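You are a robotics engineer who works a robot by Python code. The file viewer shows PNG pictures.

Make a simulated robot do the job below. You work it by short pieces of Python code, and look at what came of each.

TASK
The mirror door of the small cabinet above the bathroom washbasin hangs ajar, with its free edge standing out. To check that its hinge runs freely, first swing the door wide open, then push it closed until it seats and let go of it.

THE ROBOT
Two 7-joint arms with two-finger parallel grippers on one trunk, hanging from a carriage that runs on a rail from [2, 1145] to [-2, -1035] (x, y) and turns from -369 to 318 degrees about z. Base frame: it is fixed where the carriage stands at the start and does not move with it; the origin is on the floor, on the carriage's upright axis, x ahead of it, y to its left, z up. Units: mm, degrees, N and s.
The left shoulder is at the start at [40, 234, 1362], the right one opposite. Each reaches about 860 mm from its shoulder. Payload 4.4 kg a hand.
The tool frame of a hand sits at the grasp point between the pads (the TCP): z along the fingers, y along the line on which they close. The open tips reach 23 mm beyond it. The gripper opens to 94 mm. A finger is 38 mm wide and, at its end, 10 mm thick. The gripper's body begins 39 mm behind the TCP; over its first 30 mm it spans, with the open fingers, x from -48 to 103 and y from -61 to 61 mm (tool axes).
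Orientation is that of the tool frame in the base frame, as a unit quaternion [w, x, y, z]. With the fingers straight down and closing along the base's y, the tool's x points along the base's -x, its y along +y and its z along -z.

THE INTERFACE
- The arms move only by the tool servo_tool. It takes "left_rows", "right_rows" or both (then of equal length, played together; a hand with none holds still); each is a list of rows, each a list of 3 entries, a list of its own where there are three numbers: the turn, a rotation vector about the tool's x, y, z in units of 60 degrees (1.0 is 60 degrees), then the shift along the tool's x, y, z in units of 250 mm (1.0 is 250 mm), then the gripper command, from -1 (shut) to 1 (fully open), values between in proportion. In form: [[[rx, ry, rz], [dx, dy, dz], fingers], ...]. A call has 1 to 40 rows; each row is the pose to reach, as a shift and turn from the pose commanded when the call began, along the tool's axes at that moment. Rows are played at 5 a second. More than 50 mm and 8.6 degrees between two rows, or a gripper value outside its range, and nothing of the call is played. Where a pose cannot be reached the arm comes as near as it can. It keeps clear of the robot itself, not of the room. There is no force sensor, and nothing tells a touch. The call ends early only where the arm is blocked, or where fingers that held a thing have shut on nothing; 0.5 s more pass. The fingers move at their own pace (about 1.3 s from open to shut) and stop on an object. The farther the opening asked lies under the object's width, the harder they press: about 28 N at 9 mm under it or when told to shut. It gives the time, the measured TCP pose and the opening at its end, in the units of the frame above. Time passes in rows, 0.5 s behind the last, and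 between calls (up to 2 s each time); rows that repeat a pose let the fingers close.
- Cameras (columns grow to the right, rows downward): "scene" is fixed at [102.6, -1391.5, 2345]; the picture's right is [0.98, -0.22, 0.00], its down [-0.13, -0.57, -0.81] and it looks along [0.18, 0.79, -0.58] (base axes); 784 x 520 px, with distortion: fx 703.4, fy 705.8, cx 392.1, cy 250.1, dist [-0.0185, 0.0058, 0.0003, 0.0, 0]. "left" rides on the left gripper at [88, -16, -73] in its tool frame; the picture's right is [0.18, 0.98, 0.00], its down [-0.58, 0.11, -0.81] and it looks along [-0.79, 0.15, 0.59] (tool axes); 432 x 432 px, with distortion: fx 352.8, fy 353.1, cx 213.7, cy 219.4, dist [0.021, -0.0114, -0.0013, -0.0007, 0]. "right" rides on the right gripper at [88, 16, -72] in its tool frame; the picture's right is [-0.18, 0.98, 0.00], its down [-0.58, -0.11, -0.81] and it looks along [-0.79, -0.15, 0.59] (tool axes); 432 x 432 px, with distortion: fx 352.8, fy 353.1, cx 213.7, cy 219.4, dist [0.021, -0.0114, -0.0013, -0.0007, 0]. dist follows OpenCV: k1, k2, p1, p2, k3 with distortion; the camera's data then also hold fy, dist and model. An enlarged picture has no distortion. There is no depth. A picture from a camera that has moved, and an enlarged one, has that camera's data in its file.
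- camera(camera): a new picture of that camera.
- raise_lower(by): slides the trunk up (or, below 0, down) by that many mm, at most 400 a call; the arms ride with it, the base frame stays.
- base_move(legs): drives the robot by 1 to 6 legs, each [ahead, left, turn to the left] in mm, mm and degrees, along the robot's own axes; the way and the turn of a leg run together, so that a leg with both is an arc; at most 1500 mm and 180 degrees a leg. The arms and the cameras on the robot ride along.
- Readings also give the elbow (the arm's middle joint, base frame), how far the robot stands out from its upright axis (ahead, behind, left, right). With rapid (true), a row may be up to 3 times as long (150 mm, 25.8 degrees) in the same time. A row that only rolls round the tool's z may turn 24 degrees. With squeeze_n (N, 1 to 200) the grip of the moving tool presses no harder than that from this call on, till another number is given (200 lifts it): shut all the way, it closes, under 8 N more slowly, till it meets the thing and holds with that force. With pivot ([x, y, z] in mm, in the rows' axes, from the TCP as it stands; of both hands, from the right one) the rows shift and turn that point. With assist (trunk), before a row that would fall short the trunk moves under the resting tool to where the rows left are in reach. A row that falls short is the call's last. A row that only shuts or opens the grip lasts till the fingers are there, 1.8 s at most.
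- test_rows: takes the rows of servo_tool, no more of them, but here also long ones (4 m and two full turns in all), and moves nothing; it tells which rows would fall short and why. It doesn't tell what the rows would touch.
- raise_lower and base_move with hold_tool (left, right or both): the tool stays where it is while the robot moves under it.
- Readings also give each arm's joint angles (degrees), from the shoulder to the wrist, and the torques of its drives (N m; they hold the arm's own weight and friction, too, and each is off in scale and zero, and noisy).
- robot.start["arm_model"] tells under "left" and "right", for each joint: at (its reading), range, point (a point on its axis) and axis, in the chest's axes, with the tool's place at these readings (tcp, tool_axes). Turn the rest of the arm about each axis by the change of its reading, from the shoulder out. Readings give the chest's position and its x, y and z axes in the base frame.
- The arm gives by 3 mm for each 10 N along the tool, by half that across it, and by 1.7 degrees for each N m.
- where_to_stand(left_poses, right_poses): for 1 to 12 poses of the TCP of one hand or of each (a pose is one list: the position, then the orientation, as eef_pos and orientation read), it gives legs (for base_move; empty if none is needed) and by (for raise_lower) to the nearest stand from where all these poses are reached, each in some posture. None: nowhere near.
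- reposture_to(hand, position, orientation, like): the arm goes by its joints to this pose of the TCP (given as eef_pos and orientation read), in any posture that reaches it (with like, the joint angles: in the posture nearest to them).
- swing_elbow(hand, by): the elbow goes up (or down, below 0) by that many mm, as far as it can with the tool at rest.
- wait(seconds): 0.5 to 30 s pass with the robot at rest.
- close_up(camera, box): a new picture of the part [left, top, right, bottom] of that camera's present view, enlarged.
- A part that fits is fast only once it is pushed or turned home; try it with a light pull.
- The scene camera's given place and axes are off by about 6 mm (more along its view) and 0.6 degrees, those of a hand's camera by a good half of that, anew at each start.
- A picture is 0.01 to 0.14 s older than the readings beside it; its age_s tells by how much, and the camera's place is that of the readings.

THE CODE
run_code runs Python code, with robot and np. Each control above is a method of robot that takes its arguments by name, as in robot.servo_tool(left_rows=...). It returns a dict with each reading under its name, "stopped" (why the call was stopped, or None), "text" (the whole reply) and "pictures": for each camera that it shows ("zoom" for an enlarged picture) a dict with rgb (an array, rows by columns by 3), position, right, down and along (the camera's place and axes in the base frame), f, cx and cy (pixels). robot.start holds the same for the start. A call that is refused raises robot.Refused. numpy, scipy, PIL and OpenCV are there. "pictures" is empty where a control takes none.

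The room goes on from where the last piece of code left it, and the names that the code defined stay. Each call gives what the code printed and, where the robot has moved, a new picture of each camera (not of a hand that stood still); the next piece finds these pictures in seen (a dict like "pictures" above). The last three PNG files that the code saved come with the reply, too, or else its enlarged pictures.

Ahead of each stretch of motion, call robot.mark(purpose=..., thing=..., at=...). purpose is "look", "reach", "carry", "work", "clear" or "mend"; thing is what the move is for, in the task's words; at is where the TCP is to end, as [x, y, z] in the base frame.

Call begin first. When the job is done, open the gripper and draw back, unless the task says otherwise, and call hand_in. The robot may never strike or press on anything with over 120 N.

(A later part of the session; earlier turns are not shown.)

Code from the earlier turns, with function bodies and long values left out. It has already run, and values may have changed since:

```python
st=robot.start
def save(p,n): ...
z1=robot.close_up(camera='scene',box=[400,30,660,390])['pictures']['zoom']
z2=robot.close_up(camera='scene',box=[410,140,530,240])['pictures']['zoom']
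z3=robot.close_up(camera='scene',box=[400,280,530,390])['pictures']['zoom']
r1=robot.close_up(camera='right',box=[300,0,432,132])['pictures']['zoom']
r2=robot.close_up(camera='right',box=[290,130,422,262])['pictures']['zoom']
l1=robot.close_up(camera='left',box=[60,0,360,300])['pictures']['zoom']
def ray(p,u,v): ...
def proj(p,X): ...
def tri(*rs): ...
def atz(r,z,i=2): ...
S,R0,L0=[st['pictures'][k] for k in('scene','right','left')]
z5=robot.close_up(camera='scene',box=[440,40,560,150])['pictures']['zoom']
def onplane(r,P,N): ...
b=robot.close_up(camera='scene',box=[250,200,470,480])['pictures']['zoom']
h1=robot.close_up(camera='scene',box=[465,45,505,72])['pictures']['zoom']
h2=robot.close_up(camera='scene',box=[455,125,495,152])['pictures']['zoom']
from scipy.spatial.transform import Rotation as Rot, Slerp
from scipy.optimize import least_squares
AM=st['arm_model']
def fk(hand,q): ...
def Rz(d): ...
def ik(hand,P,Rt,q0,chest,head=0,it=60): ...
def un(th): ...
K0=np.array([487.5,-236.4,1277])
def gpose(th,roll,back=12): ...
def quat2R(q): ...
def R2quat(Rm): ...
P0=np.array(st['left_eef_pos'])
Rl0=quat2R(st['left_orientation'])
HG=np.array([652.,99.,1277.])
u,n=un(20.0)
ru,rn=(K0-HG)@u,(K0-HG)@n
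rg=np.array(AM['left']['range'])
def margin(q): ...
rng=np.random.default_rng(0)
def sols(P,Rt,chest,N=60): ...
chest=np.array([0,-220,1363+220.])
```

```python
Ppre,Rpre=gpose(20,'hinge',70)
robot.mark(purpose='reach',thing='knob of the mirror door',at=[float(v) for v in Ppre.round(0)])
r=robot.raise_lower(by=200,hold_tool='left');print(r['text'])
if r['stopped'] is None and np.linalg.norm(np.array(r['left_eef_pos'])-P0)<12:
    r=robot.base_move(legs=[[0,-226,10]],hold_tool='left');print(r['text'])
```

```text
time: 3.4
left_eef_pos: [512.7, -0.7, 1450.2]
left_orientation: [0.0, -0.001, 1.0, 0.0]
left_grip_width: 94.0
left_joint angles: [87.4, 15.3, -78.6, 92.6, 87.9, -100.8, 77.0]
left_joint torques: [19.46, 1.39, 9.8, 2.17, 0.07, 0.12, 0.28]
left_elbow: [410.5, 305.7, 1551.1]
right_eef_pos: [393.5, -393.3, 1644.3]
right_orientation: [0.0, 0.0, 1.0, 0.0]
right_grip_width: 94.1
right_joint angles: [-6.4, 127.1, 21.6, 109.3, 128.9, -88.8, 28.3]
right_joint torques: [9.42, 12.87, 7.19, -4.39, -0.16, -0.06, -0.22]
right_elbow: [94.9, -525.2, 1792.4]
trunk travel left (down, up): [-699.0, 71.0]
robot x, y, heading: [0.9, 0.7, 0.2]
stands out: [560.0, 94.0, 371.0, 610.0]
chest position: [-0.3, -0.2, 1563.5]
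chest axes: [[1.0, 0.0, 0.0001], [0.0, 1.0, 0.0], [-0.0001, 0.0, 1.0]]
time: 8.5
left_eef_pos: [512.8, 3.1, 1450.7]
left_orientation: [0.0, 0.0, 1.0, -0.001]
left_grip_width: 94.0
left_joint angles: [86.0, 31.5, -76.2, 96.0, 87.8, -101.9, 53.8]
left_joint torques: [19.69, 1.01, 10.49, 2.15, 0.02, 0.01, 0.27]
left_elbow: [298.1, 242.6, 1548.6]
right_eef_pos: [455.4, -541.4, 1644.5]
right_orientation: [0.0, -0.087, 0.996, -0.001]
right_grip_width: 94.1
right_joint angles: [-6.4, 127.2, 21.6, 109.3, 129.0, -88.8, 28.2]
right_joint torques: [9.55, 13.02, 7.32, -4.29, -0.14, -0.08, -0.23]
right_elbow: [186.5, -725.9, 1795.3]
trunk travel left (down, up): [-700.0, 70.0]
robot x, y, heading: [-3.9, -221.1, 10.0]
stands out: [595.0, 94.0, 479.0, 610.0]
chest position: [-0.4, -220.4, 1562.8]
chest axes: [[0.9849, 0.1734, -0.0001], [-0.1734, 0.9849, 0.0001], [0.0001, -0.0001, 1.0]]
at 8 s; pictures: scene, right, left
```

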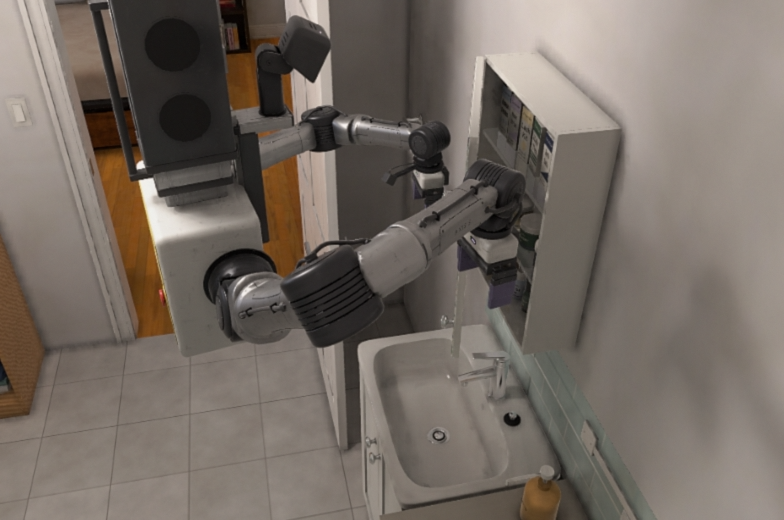

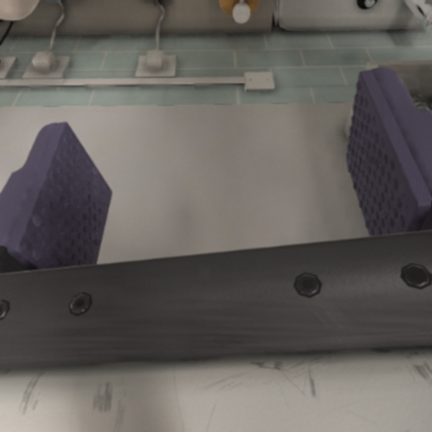

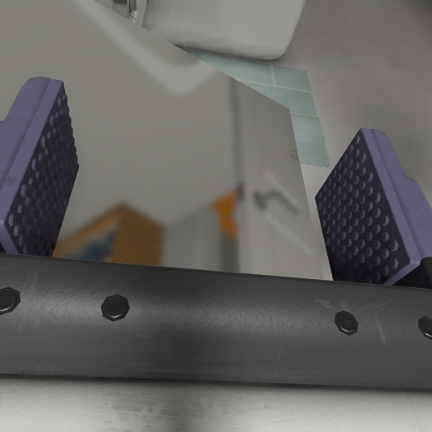

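```python
def rows_from(Pc,Rc,poses,grips):
    out=[]
    if np.isscalar(grips): grips=[grips]*len(poses)
    for (P,Rt),g in zip(poses,grips):
        rv=Rot.from_matrix(Rc.T@Rt).as_rotvec(degrees=True)/60
        out.append([[float(v) for v in rv],[float(v) for v in Rc.T@(P-Pc)/250],float(g)])
    return out
Pc,Rc=np.array(r['left_eef_pos']),quat2R(r['left_orientation'])
chest=np.array(r['chest position'])
for roll in('hinge','free','down'):
    P1,R1=gpose(20,roll,70);sl=Slerp([0,1],Rot.from_matrix([Rc,R1]))
    poses=[(Pc*(1-s)+P1*s,sl(s).as_matrix()) for s in np.linspace(0,1,7)[1:]]
    poses+=[gpose(t,roll) for t in list(range(20,101,8))+list(range(92,0,-8))+[0]]
    t=robot.test_rows(left_rows=rows_from(Pc,Rc,poses,1))
    print(roll,len(poses),np.degrees(Rot.from_matrix(Rc.T@R1).magnitude()),t['text'])
    q=np.array(r['left_joint angles'])
    for s in np.linspace(0,1,30): q,e,pts=ik('left',Pc*(1-s)+P1*s,sl(s).as_matrix(),q,chest,10)
    for th in list(range(20,101,5))+list(range(95,-1,-5)):
        q,e,pts=ik('left',*gpose(th,roll),q,chest,10)
        if th%20==0:print('  ',th,q.round(0),round(e,3),round(margin(q)),pts[3].round(0))
k1=robot.close_up(camera='scene',box=[425,300,485,340])['pictures']['zoom']; save(k1,'k1.png')
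```

```text
hinge 30 132.19593666759351 left hand would fall short: row 16, 19 (row 16: joint 4 at its end (1 is at the shoulder); short by 34.0 mm and 236.0 degrees; another posture of the arm reaches the last pose; with assist the robot looks for a place from which the rows are in reach)
   20 [  85.   -1. -137.  106.  -24.  -89.   43.] 0.0 10 [ 368.   52. 1507.]
   40 [  86.   16. -147.  124.  -53.  -81.   42.] 0.0 0 [ 340.  165. 1508.]
   60 [  84.   48. -147.  127.  -99.  -50.   60.] 0.0 0 [ 205.  327. 1510.]
   80 [  90.   66. -147.  112. -156.  -57.  112.] 0.0 0 [ 103.  377. 1538.]
   100 [  87.   57. -147.   79. -164.  -95.  122.] 0.14 0 [ 157.  356. 1525.]
   80 [  89.   67. -144.  112. -158.  -56.  114.] 0.0 3 [  97.  379. 1534.]
   60 [  61.   60. -116.  127. -112.  -30.   68.] 0.0 17 [ 119.  355. 1450.]
   40 [  50.   38. -103.  124.  -58.  -45.   15.] 0.0 20 [ 195.  264. 1358.]
   20 [ 50.  16. -95. 106. -44. -63.   5.] 0.0 38 [ 259.  140. 1322.]
   0 [ 51.  -3. -87.  73. -41. -68.   7.] 0.0 20 [ 295.   16. 1332.]
free 30 109.12607520056598 every row is in reach
   20 [ 14.   6. -53. 106. -43. -32. 144.] 0.0 28 [ 101.   50. 1203.]
   40 [ 12.  33. -58. 124. -28. -18. 145.] 0.0 20 [  52.  211. 1245.]
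   60 [  7.  57. -50. 127. -23.  14. 151.] 0.0 17 [  -8.  321. 1341.]
   80 [  7.  70. -44. 112. -18.  55. 152.] 0.0 20 [ -21.  364. 1419.]
   100 [ 22.  66. -46.  85. -25.  97. 158.] 0.0 14 [  25.  360. 1410.]
   80 [  7.  70. -44. 112. -18.  55. 152.] 0.0 20 [ -21.  364. 1418.]
   60 [  6.  56. -49. 127. -24.  15. 152.] 0.0 17 [  -9.  320. 1340.]
   40 [ 13.  33. -59. 124. -31. -19. 148.] 0.0 20 [  56.  214. 1248.]
   20 [ 15.   7. -54. 106. -44. -33. 145.] 0.0 27 [ 105.   55. 1205.]
   0 [ 22. -17. -43.  73. -72. -37. 162.] 0.0 6 [ 174.  -83. 1246.]
down 30 91.70838983134426 left hand would fall short: row 14, 15, 16, 17, 18, 19, 20, 21 (row 14: joint 3, 7 at its end (1 is at the shoulder); short by 54.0 mm and 9.0 degrees; another posture of the arm reaches the last pose; with assist the robot looks for a place from which the rows are in reach)
   20 [ 52.  16. -98. 106. -43. -64.  97.] 0.0 38 [ 268.  141. 1332.]
   40 [  53.   38. -106.  124.  -58.  -47.  107.] 0.0 20 [ 205.  263. 1368.]
   60 [  60.   61. -115.  127. -113.  -30.  159.] 0.0 13 [ 115.  356. 1448.]
   80 [  82.   61. -147.  117. -137.  -52.  172.] 0.282 0 [ 130.  365. 1511.]
   100 [  74.   55. -147.   76. -164.  -96.  172.] 0.602 0 [ 157.  347. 1475.]
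   80 [  82.   61. -147.  117. -137.  -52.  172.] 0.282 0 [ 130.  365. 1511.]
   60 [  75.   55. -134.  127. -104.  -40.  153.] 0.0 13 [ 162.  346. 1482.]
   40 [  63.   35. -117.  124.  -59.  -55.  113.] 0.0 20 [ 242.  254. 1402.]
   20 [  60.   15. -107.  106.  -41.  -70.  104.] 0.0 38 [ 297.  136. 1368.]
   0 [ 59.  -4. -98.  73. -33. -73. 104.] 0.0 19 [ 319.   19. 1367.]
at 8 s; pictures: scene, k1.png
```

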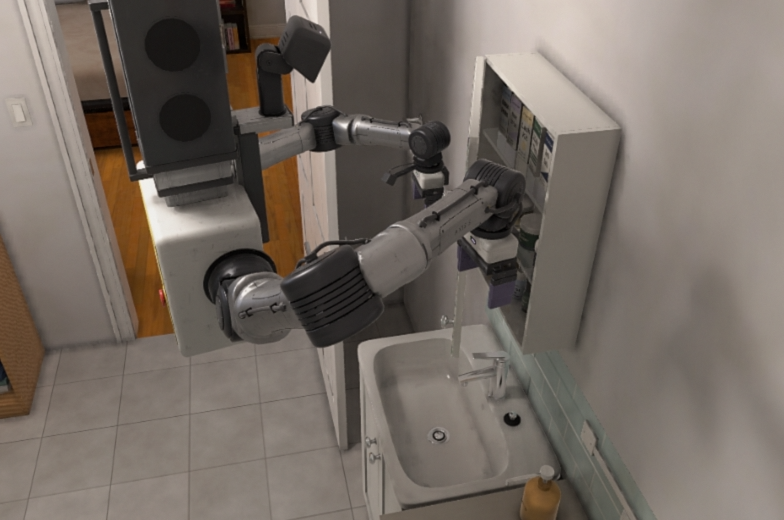

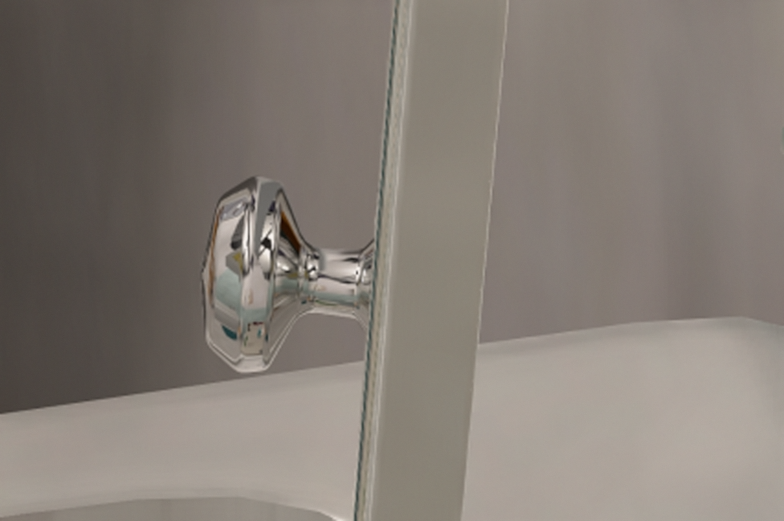

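```python
def ease(N,a=0.25):
    t=np.linspace(0,1,2001);v=np.minimum(1,np.minimum(t,1-t)/a);v=np.sin(v*np.pi/2)
    s=np.cumsum(v);s/=s[-1]
    return np.interp(np.arange(1,N+1)/N,t,s)
import itertools
HP=np.array(list(itertools.product((-19,19),(-57,57),(23,)))+list(itertools.product((-48,103),(-61,61),(-39,-69)))+list(itertools.product((125,),(-45,15),(-50,-100))))
P1,R1=gpose(20,'free',60);sl=Slerp([0,1],Rot.from_matrix([Rc,R1]))
u,n=un(20)
poses=[(Pc*(1-s)+P1*s+n*20*np.sin(np.pi*s),sl(min(s,1)).as_matrix()) for s in ease(18)]
D0=np.array([603,1.9,0])
print([round(float((((Rt@HP.T).T+P-D0)@n).min())) for P,Rt in poses])
rows=rows_from(Pc,Rc,poses,list(1-0.5*ease(18)))
t=robot.test_rows(left_rows=rows);print(t['text'])
if 'every row' in t['text']:
    robot.mark(purpose='reach',thing='knob of the mirror door',at=[float(v) for v in P1.round(0)])
    r=robot.servo_tool(left_rows=rows);print(r['text']);print(P1,R2quat(R1))
    Pc,Rc=P1,R1
```

```text
[20, 23, 28, 35, 43, 49, 50, 52, 53, 54, 55, 57, 58, 60, 61, 63, 64, 64]
every row is in reach
time: 12.6
left_eef_pos: [431.6, -215.4, 1277.5]
left_orientation: [0.405, -0.404, 0.58, -0.579]
left_grip_width: 71.7
left_joint angles: [8.5, 10.6, -54.2, 113.7, -44.3, -34.1, 143.1]
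left_joint torques: [7.39, -2.09, 3.52, 12.15, -0.18, 0.41, 0.23]
left_elbow: [64.7, 72.6, 1196.7]
right_eef_pos: [455.7, -541.3, 1644.7]
right_orientation: [0.0, -0.087, 0.996, -0.001]
right_grip_width: 94.1
right_joint angles: [-6.4, 127.2, 21.6, 109.3, 129.0, -88.8, 28.2]
right_joint torques: [9.15, 12.78, 7.36, -4.79, -0.11, -0.1, -0.22]
right_elbow: [186.5, -725.9, 1795.3]
left joints allow a turn about the tool's z of: [360.0, -90.0]
trunk travel left (down, up): [-700.0, 70.0]
robot x, y, heading: [-3.9, -221.2, 10.0]
stands out: [455.0, 94.0, 353.0, 610.0]
chest position: [-0.1, -220.3, 1563.0]
chest axes: [[0.9848, 0.1734, 0.0004], [-0.1734, 0.9848, 0.0002], [-0.0003, -0.0003, 1.0]]
[ 431.11844275 -215.8787914  1277.        ] [np.float64(0.40557978767263886), np.float64(-0.40557978767263886), np.float64(0.5792279653395691), np.float64(-0.5792279653395691)]
at 13 s; pictures: scene, left
```

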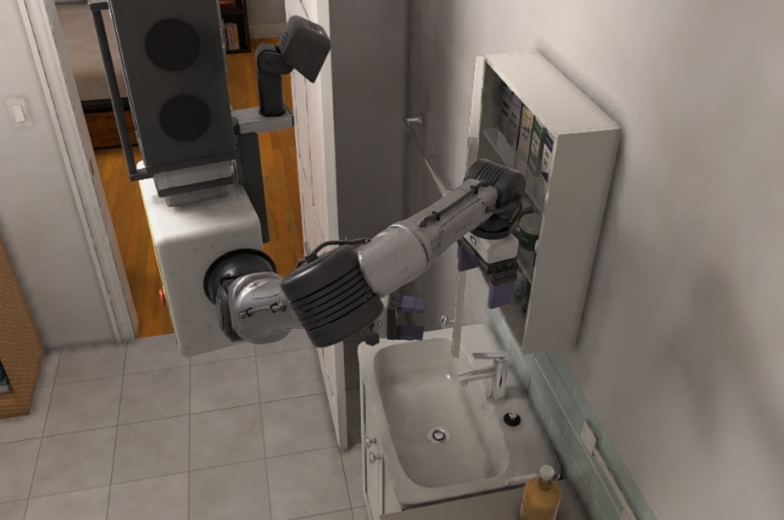

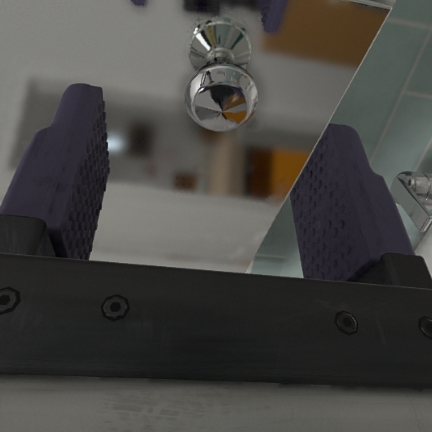

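```python
L1=seen['left']
g1=robot.close_up(camera='left',box=[160,10,290,140])['pictures']['zoom']; save(g1,'g1.png')
g2=robot.close_up(camera='left',box=[200,0,432,290])['pictures']['zoom']; save(g2,'g2.png')
g3=robot.close_up(camera='scene',box=[370,280,480,360])['pictures']['zoom']; save(g3,'g3.png')
print(proj(L1,K0),proj(g1,K0),proj(g1,[479.3,-233.3,1276.3]),g1['f'])
Pm,Rm=np.array(r['left_eef_pos']),quat2R(r['left_orientation'])
for x in(-19,19):
    for y in(-45.8,-35.8,35.8,45.8): print(x,y,proj(g3,Pm+Rm@[x,y,23]).round(0),proj(L1,Pm+Rm@[x,y,23]).round(0))
```

```text
[213.06504863  93.461956  ] [176.29609985 275.76570055] [181.69660808 319.34500247] 1174.9
-19 -45.8 [424. 122.] [ 87. 174.]
-19 -35.8 [423. 144.] [114. 177.]
-19 35.8 [417. 297.] [286. 198.]
-19 45.8 [416. 318.] [309. 201.]
19 -45.8 [415. 192.] [74. 88.]
19 -35.8 [414. 214.] [108.  93.]
19 35.8 [408. 369.] [326. 128.]
19 45.8 [407. 390.] [353. 132.]
at 13 s; pictures: g1.png, g2.png, g3.png
```

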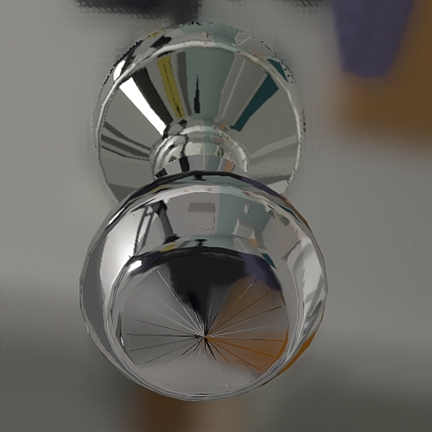

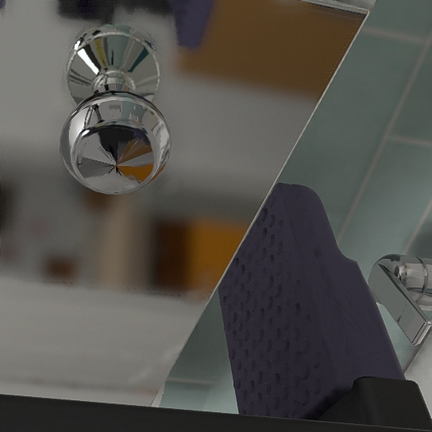

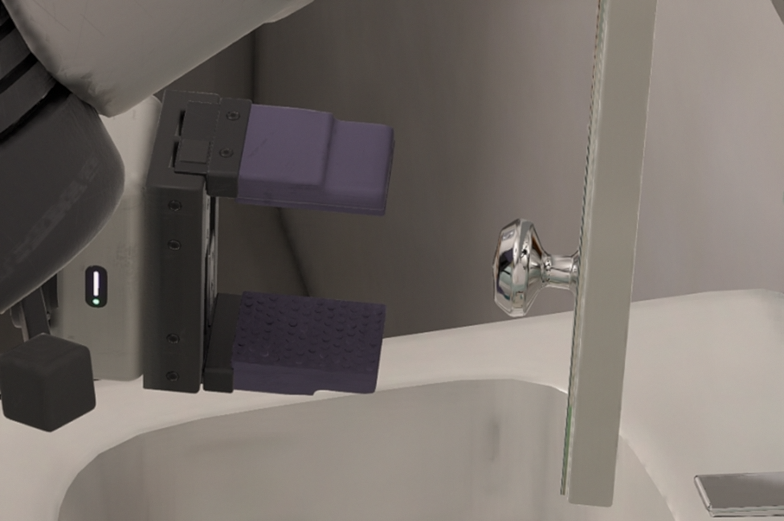

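```python
Pr0,Rr0=np.array(st['right_eef_pos']),quat2R(st['right_orientation'])
def adj(p,d,Rt=np.eye(3)):
    q=dict(p);dR=Rot.from_rotvec(Rt@np.radians(d[3:])).as_matrix()
    q['position']=np.array(p['position'])+Rt@d[:3]
    for k in('right','down','along'): q[k]=dR@np.array(p[k])
    return q
def model(x):
    cx,y0,y1,zb,zt,hx,hy,th,Ld,ku,kz,kn,dz,cb=x[18:]
    u,n=un(th)
    Hc=np.array([hx,hy,0]);Z=np.array([0,0,1.])  # inner corner of door, hinge side
    D=lambda a,b,z:Hc+a*u+b*n+z*Z
    return locals()
def obs(x):
    m=model(x);D=m['D'];Ld=m['Ld'];zb=m['zb'];zt=m['zt'];dz=m['dz']
    s=lambda p:adj(p,x[:6]);l0=lambda p:adj(p,x[6:12],Rl0);lA=lambda p:adj(p,x[6:12],Rm);rr=lambda p:adj(p,x[12:18],Rr0)
    O=[]
    for t,uv in [((-19,-45.8),(394,124)),((19,-35.8),(385,215)),((-19,35.8),(386,303)),((19,35.8),(378,372)),((19,45.8),(377,394))]: O.append((s(g3),Pm+Rm@[*t,23],uv,1.2))
    for t,uv in [((19,-57),(153,433)),((-19,-57),(239,425))]: O.append((s(z2),P0+Rl0@[*t,23],uv,1.5))
    for t,uv in [((19,-57),(167,308)),((-19,-57),(261,297))]: O.append((s(z3),Pr0+Rr0@[*t,23],uv,1.5))
    for t,uv in [((19,-35.8),(103,85)),((19,35.8),(330,122)),((-19,35.8),(290,196)),((-19,-35.8),(109,170))]: O.append((lA(L1),Pm+Rm@[*t,23],uv,1.5))
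    for t,uv in [((19,-47),(66,122)),((19,47),(360,70)),((-19,47),(347,160)),((-19,-47),(112,193))]: O.append((rr(R0),Pr0+Rr0@[*t,23],uv,2))
    ap=D(m['ku'],19+m['kn'],m['kz'])
    O+=[(lA(g1),ap,(205,336),.5),(s(k1),ap,(203,272),.7)]
    fb=D(Ld-3,19,zb+dz+3);O+=[(lA(g2),fb,(364,14),1),(s(g3),fb,(560,494),1),(rr(r1),fb,(201,174),1)]
    fi=D(Ld,0,zb+dz);O+=[(s(g3),fi,(612,507),1),(rr(r1),fi,(161,228),1)]
    hb=D(2,18,zb+dz+2);O+=[(lA(g2),hb,(165,382),3),(l0(l1),hb,(333,154),1.5)]
    O+=[(s(h1),D(0,0,zt-dz),(369,232),.7),(s(h1),D(0,16,zt-dz),(265,226),.7),(s(h2),D(Ld,0,zt-dz),(445,242),.7),(s(h2),D(Ld,16,zt-dz),(308,236),.7)]
    c=lambda xx,y,z:np.array([xx,y,z])
    O+=[(s(h1),c(m['cx'],m['y1'],zt),(392,208),.7),(s(z3),c(m['cx'],m['y0'],zb),(667,353),1),(rr(r2),c(m['cx'],m['y0'],zb),(95,151),1),
        (s(z1),c(m['cb'],m['y0'],zb),(457,458),1.5),(rr(r2),c(m['cb'],m['y0'],zb),(83,335),2),(s(z1),c(m['cb'],m['y0'],zt),(524,142),1.5),(s(z5),c(m['cb'],m['y1'],zt),(571,55),1),(s(z1),c(m['cx'],m['y0'],zt),(431,152),2)]
    return O,m
def res(x):
    O,m=obs(x);e=[]
    for p,X,uv,sg in O:
        d=(X-p['position'])@p['along'];e+=list((proj(p,X)-uv)*d/p['f']/sg)
    e+=list(x[:3]/5)+list(x[3:6]/.4)+list(x[6:9]/2.5)+list(x[9:12]/.25)+list(x[12:15]/2.5)+list(x[15:18]/.25)+[(m['dz']-2)/1.5]
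    return np.array(e)
x0=np.r_[np.zeros(18),661,-308,102,1200,1764,656,98,20,410,368,1277,30,2,790]
f=least_squares(res,x0,loss='soft_l1');X=f.x
cov=np.sqrt(np.diag(np.linalg.inv(f.jac.T@f.jac)))
print(X[:18].round(2));print(dict(zip('cx,y0,y1,zb,zt,hx,hy,th,Ld,ku,kz,kn,dz,cb'.split(','),zip(X[18:].round(1).tolist(),cov[18:].round(1).tolist()))))
print(res(X).round(1))
m=model(X);print('apex',m['D'](m['ku'],19+m['kn'],m['kz']),'in tool',Rm.T@(m['D'](m['ku'],19+m['kn'],m['kz'])-Pm))
```

```text
[ 2.45  3.16 -1.52 -0.13 -0.46  0.02 -0.76  1.43  0.03 -0.06 -0.64  0.23 -4.35 -1.61 -2.93 -0.05 -0.15  0.07]
{'cx': (670.6, 1.3), 'y0': (-304.9, 1.3), 'y1': (110.9, 3.0), 'zb': (1200.0, 1.5), 'zt': (1761.1, 1.6), 'hx': (665.0, 1.6), 'hy': (105.0, 2.3), 'th': (20.1, 0.2), 'Ld': (415.3, 2.3), 'ku': (370.3, 2.4), 'kz': (1270.0, 1.0), 'kn': (30.1, 0.9), 'dz': (1.0, 0.8), 'cb': (801.4, 1.8)}
[  0.6   0.1   0.    0.7   0.6  -0.9  -0.   -0.1  -0.   -0.4   1.    0.6  -0.5   0.1  -0.1   1.   -0.7   0.2   0.2   0.3  -1.3  -0.2  -1.4  -0.9   0.5   0.4  -0.3  -0.3  -0.1   0.1  -0.4   0.5  -0.
   0.    0.4  -0.2  -0.2  -0.7   1.   -0.1   0.   -0.7   0.7   0.1   0.3   0.8  -0.4   0.2 -17.2  31.   -0.4   1.    0.1   0.2  -0.3   0.3  -0.5   0.    0.2  -0.4   0.    0.5  -0.5   0.5   0.2   0.3
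  -0.5  -0.8  -0.3  -0.8   1.4  -0.   -0.2  -0.5   0.7  -0.5   0.5   0.6  -0.3  -0.3  -1.2   0.   -0.3   0.6   0.   -0.2  -2.5   0.9  -1.7  -0.6  -1.2  -0.2  -0.6   0.3  -0.7]
apex [ 491.4973375  -225.71553893 1269.99955504] in tool [-10.95396993   7.50109377  59.7837954 ]
at 13 s; pictures: none, as the robot has not moved
```

```python
def res2(x):
    e=res(x);e[48:50]=0;return e
f=least_squares(res2,X,loss='soft_l1');X=f.x
cov=np.sqrt(np.diag(np.linalg.inv(f.jac.T@f.jac)))
print(X[:18].round(2));print(dict(zip('cx,y0,y1,zb,zt,hx,hy,th,Ld,ku,kz,kn,dz,cb'.split(','),zip(X[18:].round(1).tolist(),cov[18:].round(1).tolist()))))
print(res2(X).round(1))
m=model(X);ap=m['D'](m['ku'],19+m['kn'],m['kz']);print('apex',ap,'in tool',Rm.T@(ap-Pm))
rim=m['D'](m['ku'],19+m['kn']-9,m['kz']);print('rim',rim,Rm.T@(rim-Pm),proj(adj(g1,X[6:12],Rm),rim))
print('dia hand',248/g1['f']*((rim-g1['position'])@g1['along']),'dia scene',195/k1['f']*((rim-k1['position'])@k1['along']))
print('room door',atz(ray(adj(b,X[:6]),355,466),8),atz(ray(adj(b,X[:6]),369,464),8))
```

```text
[ 2.78  2.08 -2.59 -0.09 -0.49  0.07 -1.9   1.15  0.02 -0.09 -0.24  0.04 -4.34 -1.64 -2.89 -0.04 -0.17  0.07]
{'cx': (670.3, 1.3), 'y0': (-305.0, 1.3), 'y1': (111.8, 3.0), 'zb': (1200.4, 1.5), 'zt': (1761.1, 1.7), 'hx': (664.8, 1.6), 'hy': (106.2, 2.1), 'th': (20.1, 0.2), 'Ld': (416.7, 2.3), 'ku': (371.6, 2.4), 'kz': (1270.0, 0.9), 'kn': (29.9, 0.9), 'dz': (1.1, 0.8), 'cb': (801.2, 1.8)}
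[ 0.7  0.1  0.1  0.6  0.6 -0.9  0.  -0.1  0.  -0.4  1.2  0.6 -0.3  0.1 -0.2  0.8 -0.7  0.1  0.1  0.1 -1.2 -0.2 -1.3 -0.7  0.3  0.5 -0.3 -0.4 -0.1  0.1 -0.4  0.5 -0.  -0.   0.2 -0.2 -0.1 -0.4  0.6
 -0.  -0.1 -0.8  0.7  0.1  0.2  0.7 -0.5  0.2  0.   0.  -0.2  2.6 -0.1  0.1 -0.4  0.2 -0.4  0.1  0.3 -0.3  0.1  0.4 -0.6  0.6  0.2  0.4 -0.4 -0.7 -0.3 -0.7  1.4  0.1 -0.2 -0.5  0.7 -0.5  0.6  0.4
 -0.5 -0.2 -1.2  0.2 -0.8  0.5  0.  -0.4 -0.9  0.1 -1.7 -0.7 -1.2 -0.2 -0.7  0.3 -0.6]
apex [ 491.36589379 -226.00733431 1270.04351517] in tool [-10.63483434   7.45651278  59.76100303]
rim [ 499.81971125 -229.09488517 1270.04351517] [-10.65136724   7.45339183  68.7609873 ] [204.89261902 294.90371317]
dia hand 35.09431013226823 dia scene 34.4110558204612
room door [326.1 460.8   8. ] [356.9 459.6   8. ]
at 13 s; pictures: none, as the robot has not moved
```

```python
TH0=20.1;K0=np.array([499.8,-229.1,1270.0])
def sethinge(hx,hy):
    global HG,ru,rn
    HG=np.array([hx,hy,K0[2]]);u,n=un(TH0);ru,rn=(K0-HG)@u,(K0-HG)@n
sethinge(661,113);print(ru,rn)
BACK=8.5
Pg,Rg=gpose(TH0,'free',BACK)
d=Rc.T@(Pg-Pc)
poses=[]
for s in ease(7):
    sl_=min(1,s/0.6);sl_=np.sin(sl_*np.pi/2)
    poses.append((Pc+Rc@(d*[sl_,sl_,s]),Rg))
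rows=rows_from(Pc,Rc,poses+[(Pg,Rg)],[0.5,0.5,0.45,0.4,0.3,0.2,0.2,-1])
robot.mark(purpose='reach',thing='knob of the mirror door',at=[float(v) for v in Pg.round(0)])
r=robot.servo_tool(left_rows=rows,squeeze_n=18);print(r['text']);Pc,Rc=Pg,Rg
c0=robot.close_up(camera='left',box=[130,30,310,210])['pictures']['zoom']; save(c0,'c0.png')
c1=robot.close_up(camera='scene',box=[390,285,490,355])['pictures']['zoom']; save(c1,'c1.png')
```

```text
376.6620864088013 33.816011919927824
time: 15.5
left_eef_pos: [489.5, -226.4, 1270.1]
left_orientation: [-0.405, 0.403, -0.58, 0.581]
left_grip_width: 33.6
left_joint angles: [14.6, 6.1, -52.1, 103.0, -42.8, -30.1, 144.8]
left_joint torques: [9.05, -3.26, 4.74, 12.07, -0.32, 0.47, 0.25]
left_elbow: [105.4, 50.6, 1207.0]
right_eef_pos: [455.6, -541.5, 1644.6]
right_orientation: [0.0, -0.087, 0.996, -0.001]
right_grip_width: 94.1
right_joint angles: [-6.4, 127.2, 21.7, 109.2, 129.0, -88.9, 28.2]
right_joint torques: [9.4, 12.92, 7.24, -4.56, -0.16, -0.1, -0.26]
right_elbow: [186.5, -725.9, 1795.3]
left joints allow a turn about the tool's z of: [360.0, -80.0]
trunk travel left (down, up): [-700.0, 70.0]
robot x, y, heading: [-3.9, -221.2, 10.0]
stands out: [512.0, 94.0, 321.0, 610.0]
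chest position: [-0.3, -220.5, 1562.6]
chest axes: [[0.9849, 0.1734, 0.0], [-0.1734, 0.9849, 0.0], [0.0, 0.0, 1.0]]
at 16 s; pictures: scene, left, c0.png, c1.png
```

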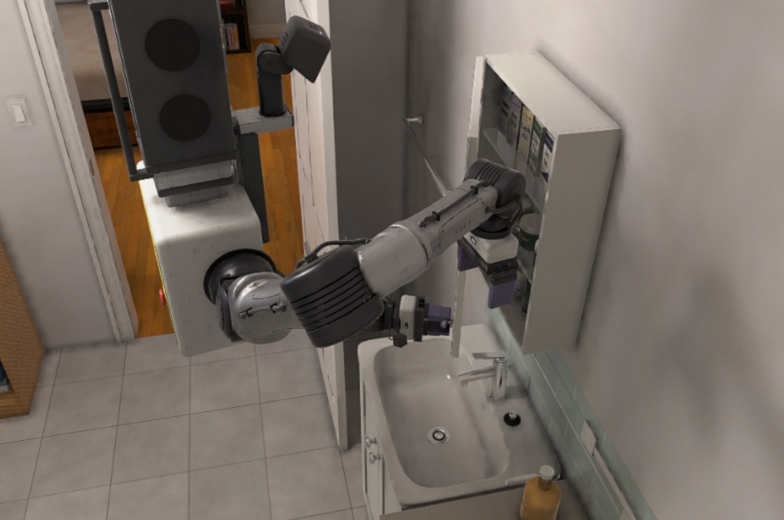

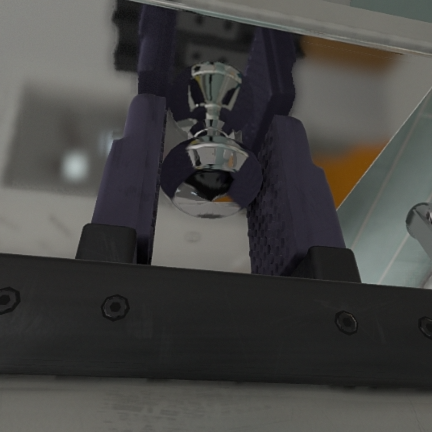

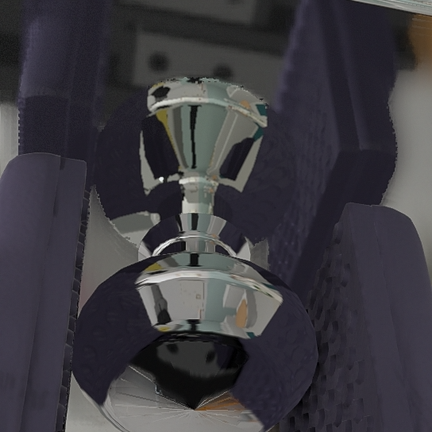

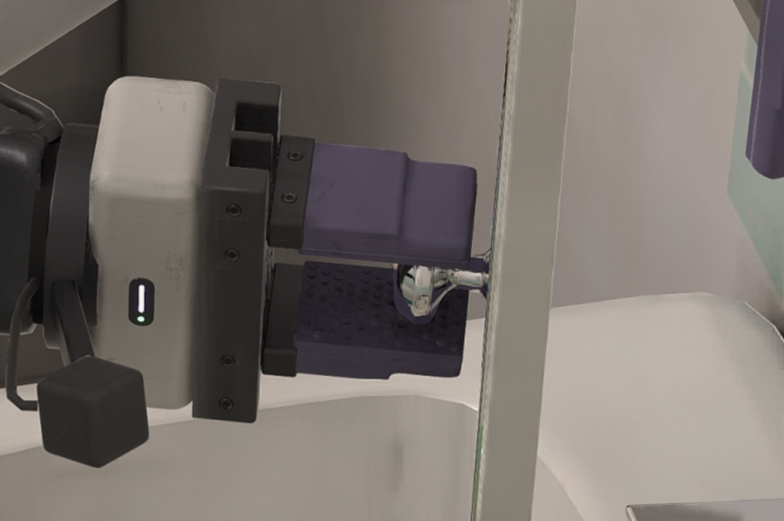

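```python
LG=seen['left']
cA=robot.close_up(camera='left',box=[140,110,280,250])['pictures']['zoom']; save(cA,'cA.png')
TH1=89
poses=[gpose(TH0+(TH1-TH0)*s,'free',BACK) for s in ease(32,0.2)]
rows=rows_from(Pc,Rc,poses,-1)
t=robot.test_rows(left_rows=rows);print(t['text'])
if 'every row' in t['text']:
    robot.mark(purpose='work',thing='mirror door, swing it wide open',at=[float(v) for v in poses[-1][0].round(0)])
    r=robot.servo_tool(left_rows=rows);print(r['text']);Pc,Rc=poses[-1];print(Pc,R2quat(Rc))
    cB=robot.close_up(camera='left',box=[140,110,280,250])['pictures']['zoom']; save(cB,'cB.png')
    cS=robot.close_up(camera='scene',box=[260,30,560,330])['pictures']['zoom']; save(cS,'cS.png')
```

```text
every row is in reach
time: 22.3
left_eef_pos: [275.6, 148.5, 1269.4]
left_orientation: [-0.001, 0.004, -0.707, 0.708]
left_grip_width: 33.6
left_joint angles: [16.6, 71.0, -50.3, 99.8, -18.1, 74.4, 152.0]
left_joint torques: [11.98, 10.47, 11.81, 1.76, 1.32, -1.71, 0.48]
left_elbow: [-1.2, 368.8, 1429.0]
right_eef_pos: [453.3, -539.1, 1644.4]
right_orientation: [-0.001, -0.087, 0.996, -0.001]
right_grip_width: 94.1
right_joint angles: [-6.4, 127.2, 21.6, 109.3, 129.0, -88.8, 28.2]
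right_joint torques: [9.13, 13.2, 7.33, -4.61, -0.1, -0.13, -0.2]
right_elbow: [186.5, -725.9, 1795.3]
left joints allow a turn about the tool's z of: [360.0, -20.0]
trunk travel left (down, up): [-700.0, 70.0]
robot x, y, heading: [-3.9, -221.2, 10.0]
stands out: [445.0, 94.0, 656.0, 610.0]
chest position: [-1.4, -220.3, 1563.2]
chest axes: [[0.9848, 0.1736, -0.0018], [-0.1736, 0.9848, 0.0007], [0.0019, -0.0003, 1.0]]
[ 283.65676481  148.73590716 1270.        ] [np.float64(0.006170592427165368), np.float64(-0.006170592427165368), np.float64(0.7070798567270162), np.float64(-0.7070798567270162)]
at 22 s; pictures: scene, left, cA.png, cB.png, cS.png
```

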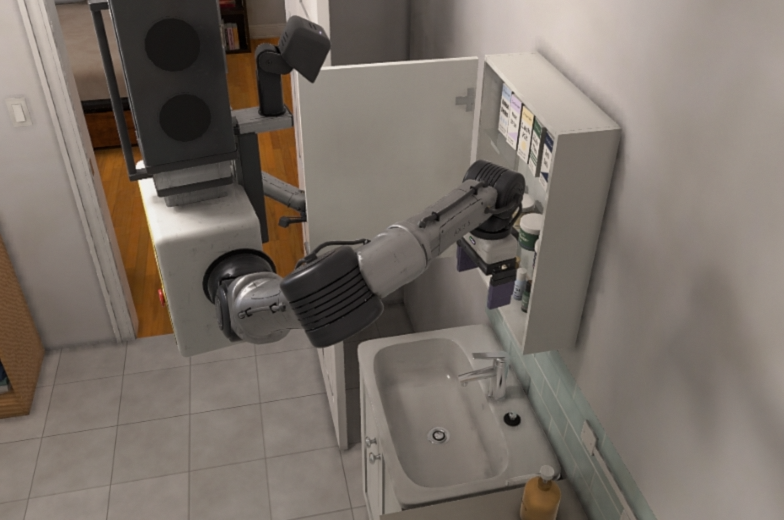

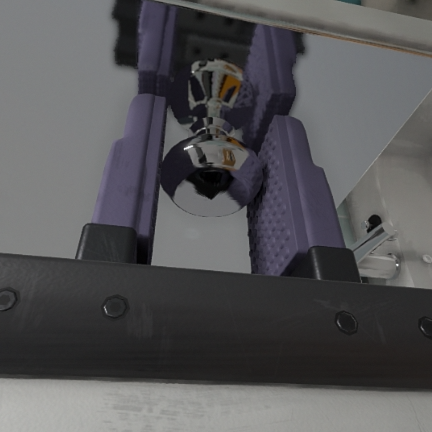

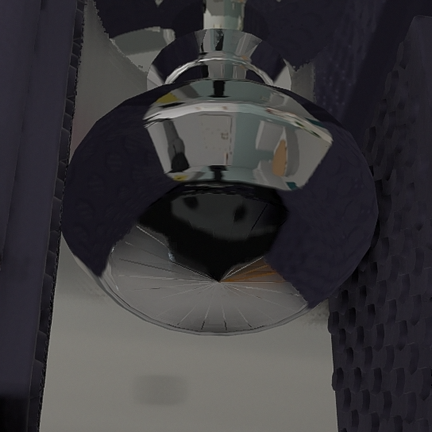

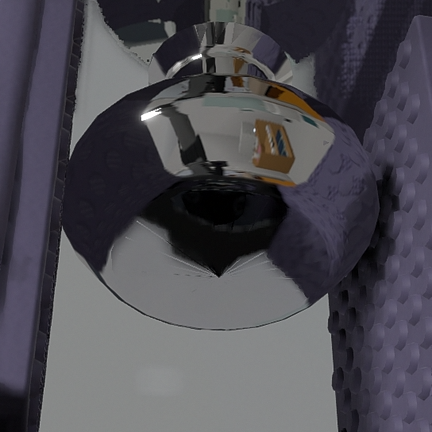

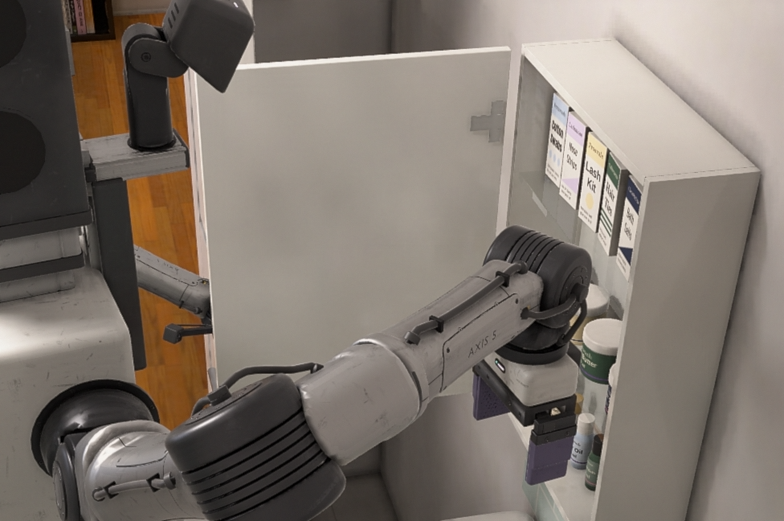

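```python
h4=robot.close_up(camera='scene',box=[465,45,505,72])['pictures']['zoom']; save(h4,'h4.png')
h5=robot.close_up(camera='scene',box=[295,45,375,100])['pictures']['zoom']; save(h5,'h5.png')
h6=robot.close_up(camera='scene',box=[440,75,510,120])['pictures']['zoom']; save(h6,'h6.png')
for uv in [(240,68),(380,60),(509,51)]: print(atz(ray(adj(cS,X[:6]),*uv),1760))
```

```text
[ 289.6  103.6 1760. ]
[ 470.9   95.3 1760. ]
[ 645.5   93.  1760. ]
at 22 s; pictures: h4.png, h5.png, h6.png
```

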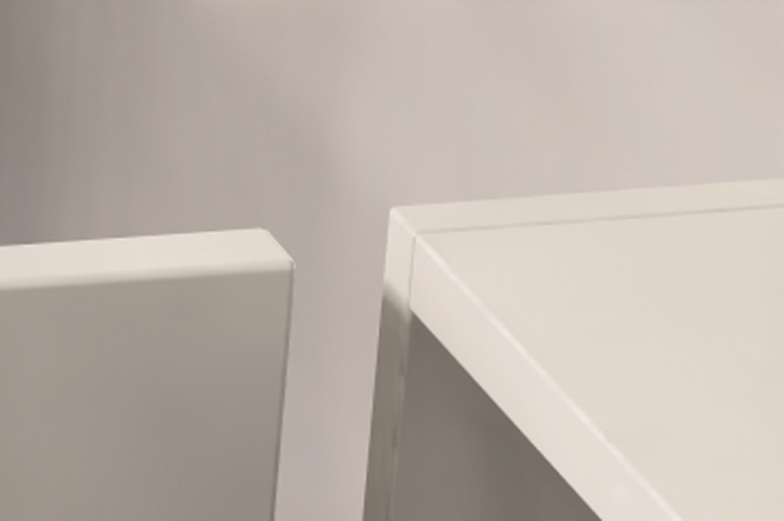

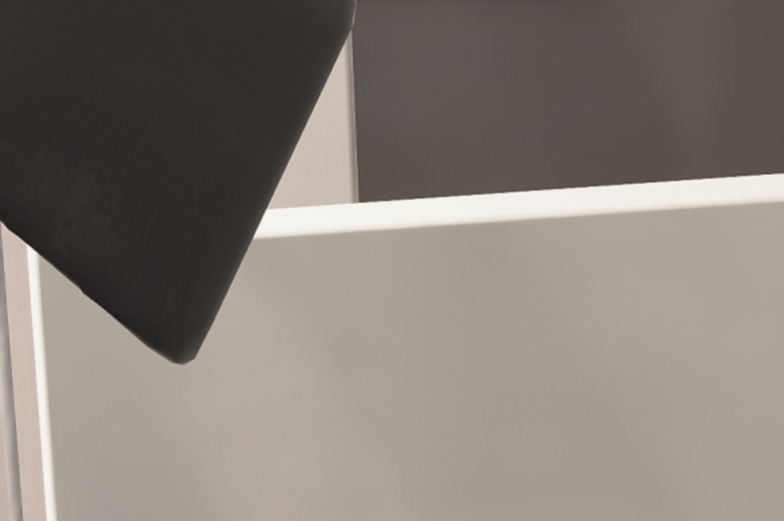

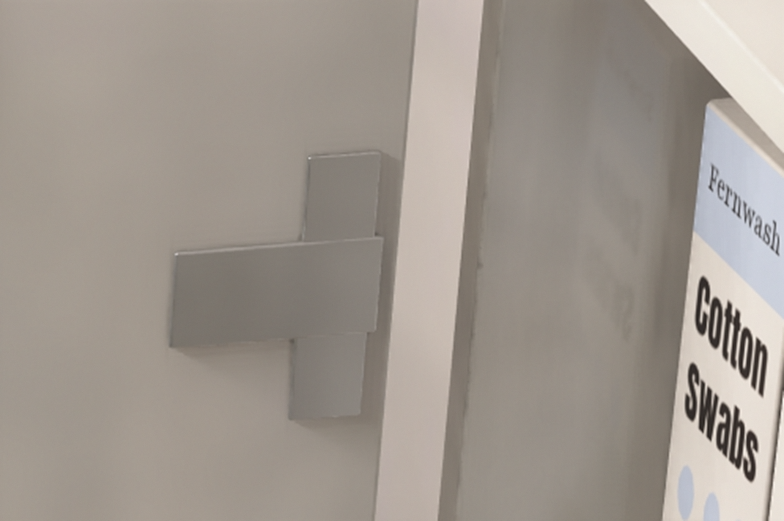

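```python
A_=atz(ray(adj(h4,X[:6]),263,228),1760);B_=atz(ray(adj(h5,X[:6]),268,209),1760);print(A_,B_,atz(ray(adj(h1,X[:6]),265,226),1760),atz(ray(adj(h4,X[:6]),295,264),1760))
print('angle',np.degrees(np.arctan2(-(B_-A_)[0],-(B_-A_)[1])))
# hinge from two held poses
pa=np.array([489.5,-226.4]);pb=np.array([275.6-0.7,148.5])
for dth in(69,70,71):
    R2=Rz(-dth)[:2,:2];print(dth,np.linalg.solve(np.eye(2)-R2,pb-R2@pa))
print('room door top edge',[atz(ray(adj(h5,X[:6]),357,190),y,1) for y in(440,460,480)])
```

```text
[ 649.4  111.1 1760. ] [ 289.5  115.5 1760. ] [ 650.   111.9 1760. ] [ 649.4   95.7 1760. ]
angle 90.70044143042
69 [654.94144242 117.17246878]
70 [649.90634386 114.29028112]
71 [644.9952078 111.479052 ]
room door top edge [array([ 355.1,  440. , 1638.1]), array([ 357.8,  460. , 1630.4]), array([ 360.5,  480. , 1622.7])]
at 22 s; pictures: none, as the robot has not moved
```

```python
K0=np.array([499.0,-229.1,1270.0]);sethinge(649.7,112);print(ru,rn,gpose(90.5,'free',BACK)[0],gpose(0,'free',BACK)[0])
Pa,Ra=gpose(90.5,'free',BACK);off=Pc-Pa
poses=[]
for s in ease(7,0.4):
    P,Rt=gpose(90.5+6*s,'free',BACK);poses.append((P+off*(1-s),Rz(1.5*(1-s))@Rt))
rows=rows_from(Pc,Rc,poses,-1)
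t=robot.test_rows(left_rows=rows);print(t['text'])
if 'every row' in t['text']:
    robot.mark(purpose='work',thing='mirror door, swing it wide open',at=[float(v) for v in poses[-1][0].round(0)])
    r=robot.servo_tool(left_rows=rows);print(r['text']);Pc,Rc=poses[-1];print(Pc,R2quat(Rc))
    cB=robot.close_up(camera='left',box=[140,110,280,250])['pictures']['zoom']; save(cB,'cB.png')
    h5=robot.close_up(camera='scene',box=[295,35,375,90])['pictures']['zoom']; save(h5,'h5.png')
```

```text
372.11456536355763 24.29918196751906 [ 277.88582684  148.04520404 1270.        ] [ 616.90081803 -260.11456536 1270.        ]
every row is in reach
time: 24.0
left_eef_pos: [281.8, 187.4, 1270.0]
left_orientation: [0.041, -0.041, -0.705, 0.707]
left_grip_width: 33.6
left_joint angles: [19.7, 68.6, -48.8, 91.1, -21.8, 87.9, 154.5]
left_joint torques: [9.88, 11.19, 9.53, 4.54, 0.84, 0.1, 0.3]
left_elbow: [11.4, 362.3, 1422.7]
right_eef_pos: [455.8, -540.0, 1645.3]
right_orientation: [0.0, -0.087, 0.996, -0.001]
right_grip_width: 94.1
right_joint angles: [-6.4, 127.1, 21.6, 109.3, 128.9, -88.8, 28.3]
right_joint torques: [9.41, 13.07, 7.54, -4.79, -0.15, -0.1, -0.25]
right_elbow: [186.5, -725.9, 1795.3]
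left joints allow a turn about the tool's z of: [360.0, -20.0]
trunk travel left (down, up): [-700.0, 70.0]
robot x, y, heading: [-3.9, -221.2, 10.0]
stands out: [455.0, 94.0, 647.0, 610.0]
chest position: [-0.8, -221.5, 1563.6]
chest axes: [[0.9849, 0.1732, -0.0003], [-0.1732, 0.9849, 0.0001], [0.0003, 0.0, 1.0]]
[ 283.69041358  186.71290878 1270.        ] [np.float64(-0.04008785453043259), np.float64(0.04008785453043259), np.float64(0.7059695205312669), np.float64(-0.7059695205312669)]
at 24 s; pictures: scene, left, cB.png, h5.png
```

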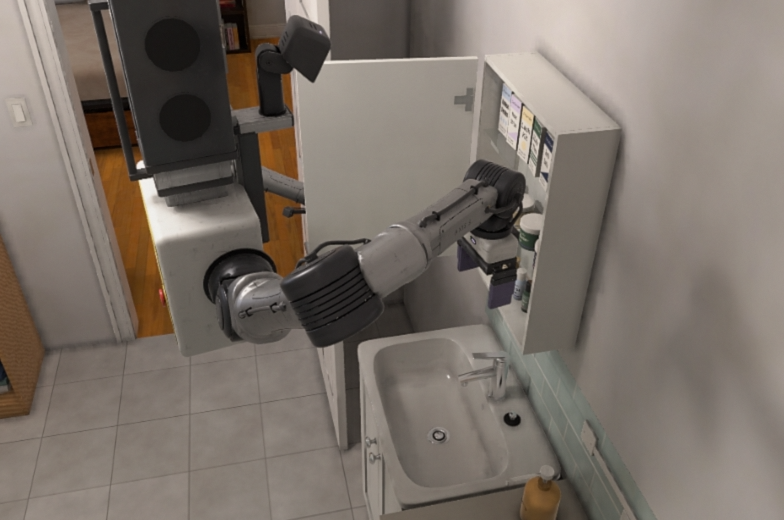

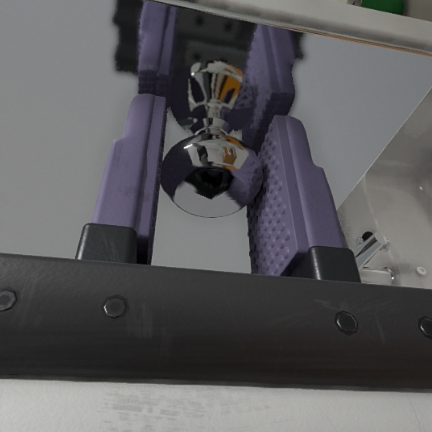

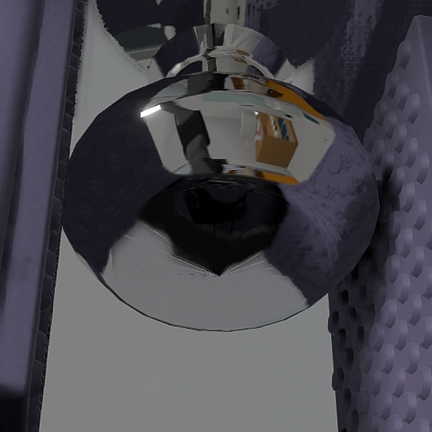

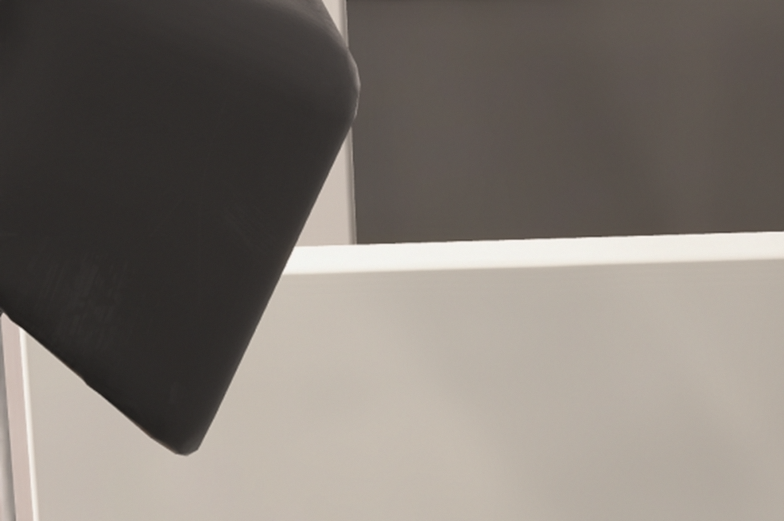

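```python
B_=atz(ray(adj(h5,X[:6]),298,246),1760);print('angle',np.degrees(np.arctan2(-(B_-A_)[0],-(B_-A_)[1])))
tt=np.linspace(0,1,2001);v=np.sin(np.minimum(1,tt/0.15)*np.pi/2)*np.minimum(1,(1-tt)/0.3+0.05);ss=np.cumsum(v);ss/=ss[-1]
ths=96.5+(-0.6-96.5)*np.interp(np.arange(1,41)/40,tt,ss);print(ths.round(1))
poses=[gpose(th,'free',BACK) for th in ths]
rows=rows_from(Pc,Rc,poses,-1)
t=robot.test_rows(left_rows=rows);print(t['text'])
if 'every row' in t['text']:
    robot.mark(purpose='work',thing='mirror door, push it closed until it seats',at=[float(v) for v in poses[-1][0].round(0)])
    r=robot.servo_tool(left_rows=rows);print(r['text']);Pc,Rc=poses[-1];print(Pc,R2quat(Rc))
    cB=robot.close_up(camera='left',box=[140,110,280,250])['pictures']['zoom']; save(cB,'cB.png')
    e1=robot.close_up(camera='scene',box=[460,295,560,365])['pictures']['zoom']; save(e1,'e1.png')
    e2=robot.close_up(camera='scene',box=[460,45,600,150])['pictures']['zoom']; save(e2,'e2.png')
```

```text
angle 96.5137600011244
[96.1 95.  93.1 90.8 88.  85.  82.  79.  76.  73.  70.  67.  64.  61.1 58.1 55.1 52.1 49.1 46.1 43.1 40.1 37.1 34.1 31.1 28.1 25.1 22.1 19.1 16.1 13.4 10.8  8.6  6.5  4.8  3.3  2.   1.   0.2 -0.3
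 -0.6]
every row is in reach
time: 34.0
left_eef_pos: [615.5, -261.8, 1270.9]
left_orientation: [-0.501, 0.502, -0.498, 0.499]
left_grip_width: 33.6
left_joint angles: [41.4, -5.1, -70.8, 70.2, 127.3, 56.6, -0.7]
left_joint torques: [16.83, -4.95, 7.38, 7.72, -0.26, -0.42, 0.19]
left_elbow: [260.1, -0.7, 1292.4]
right_eef_pos: [455.2, -540.1, 1644.7]
right_orientation: [-0.001, -0.087, 0.996, -0.001]
right_grip_width: 94.1
right_joint angles: [-6.4, 127.2, 21.6, 109.3, 129.0, -88.8, 28.2]
right_joint torques: [9.45, 12.5, 7.57, -4.83, -0.11, -0.12, -0.27]
right_elbow: [186.5, -725.9, 1795.3]
left joints allow a turn about the tool's z of: [200.0, -120.0]
trunk travel left (down, up): [-700.0, 70.0]
robot x, y, heading: [-3.9, -221.1, 10.0]
stands out: [626.0, 94.0, 297.0, 609.0]
chest position: [-0.8, -220.9, 1562.4]
chest axes: [[0.9848, 0.1736, -0.0009], [-0.1736, 0.9848, 0.0007], [0.001, -0.0005, 1.0]]
[ 620.79931983 -260.43762804 1270.        ] [np.float64(-0.5026111280394232), np.float64(0.5026111280394232), np.float64(-0.4973751642080037), np.float64(0.4973751642080037)]
at 34 s; pictures: scene, left, cB.png, e1.png, e2.png
```

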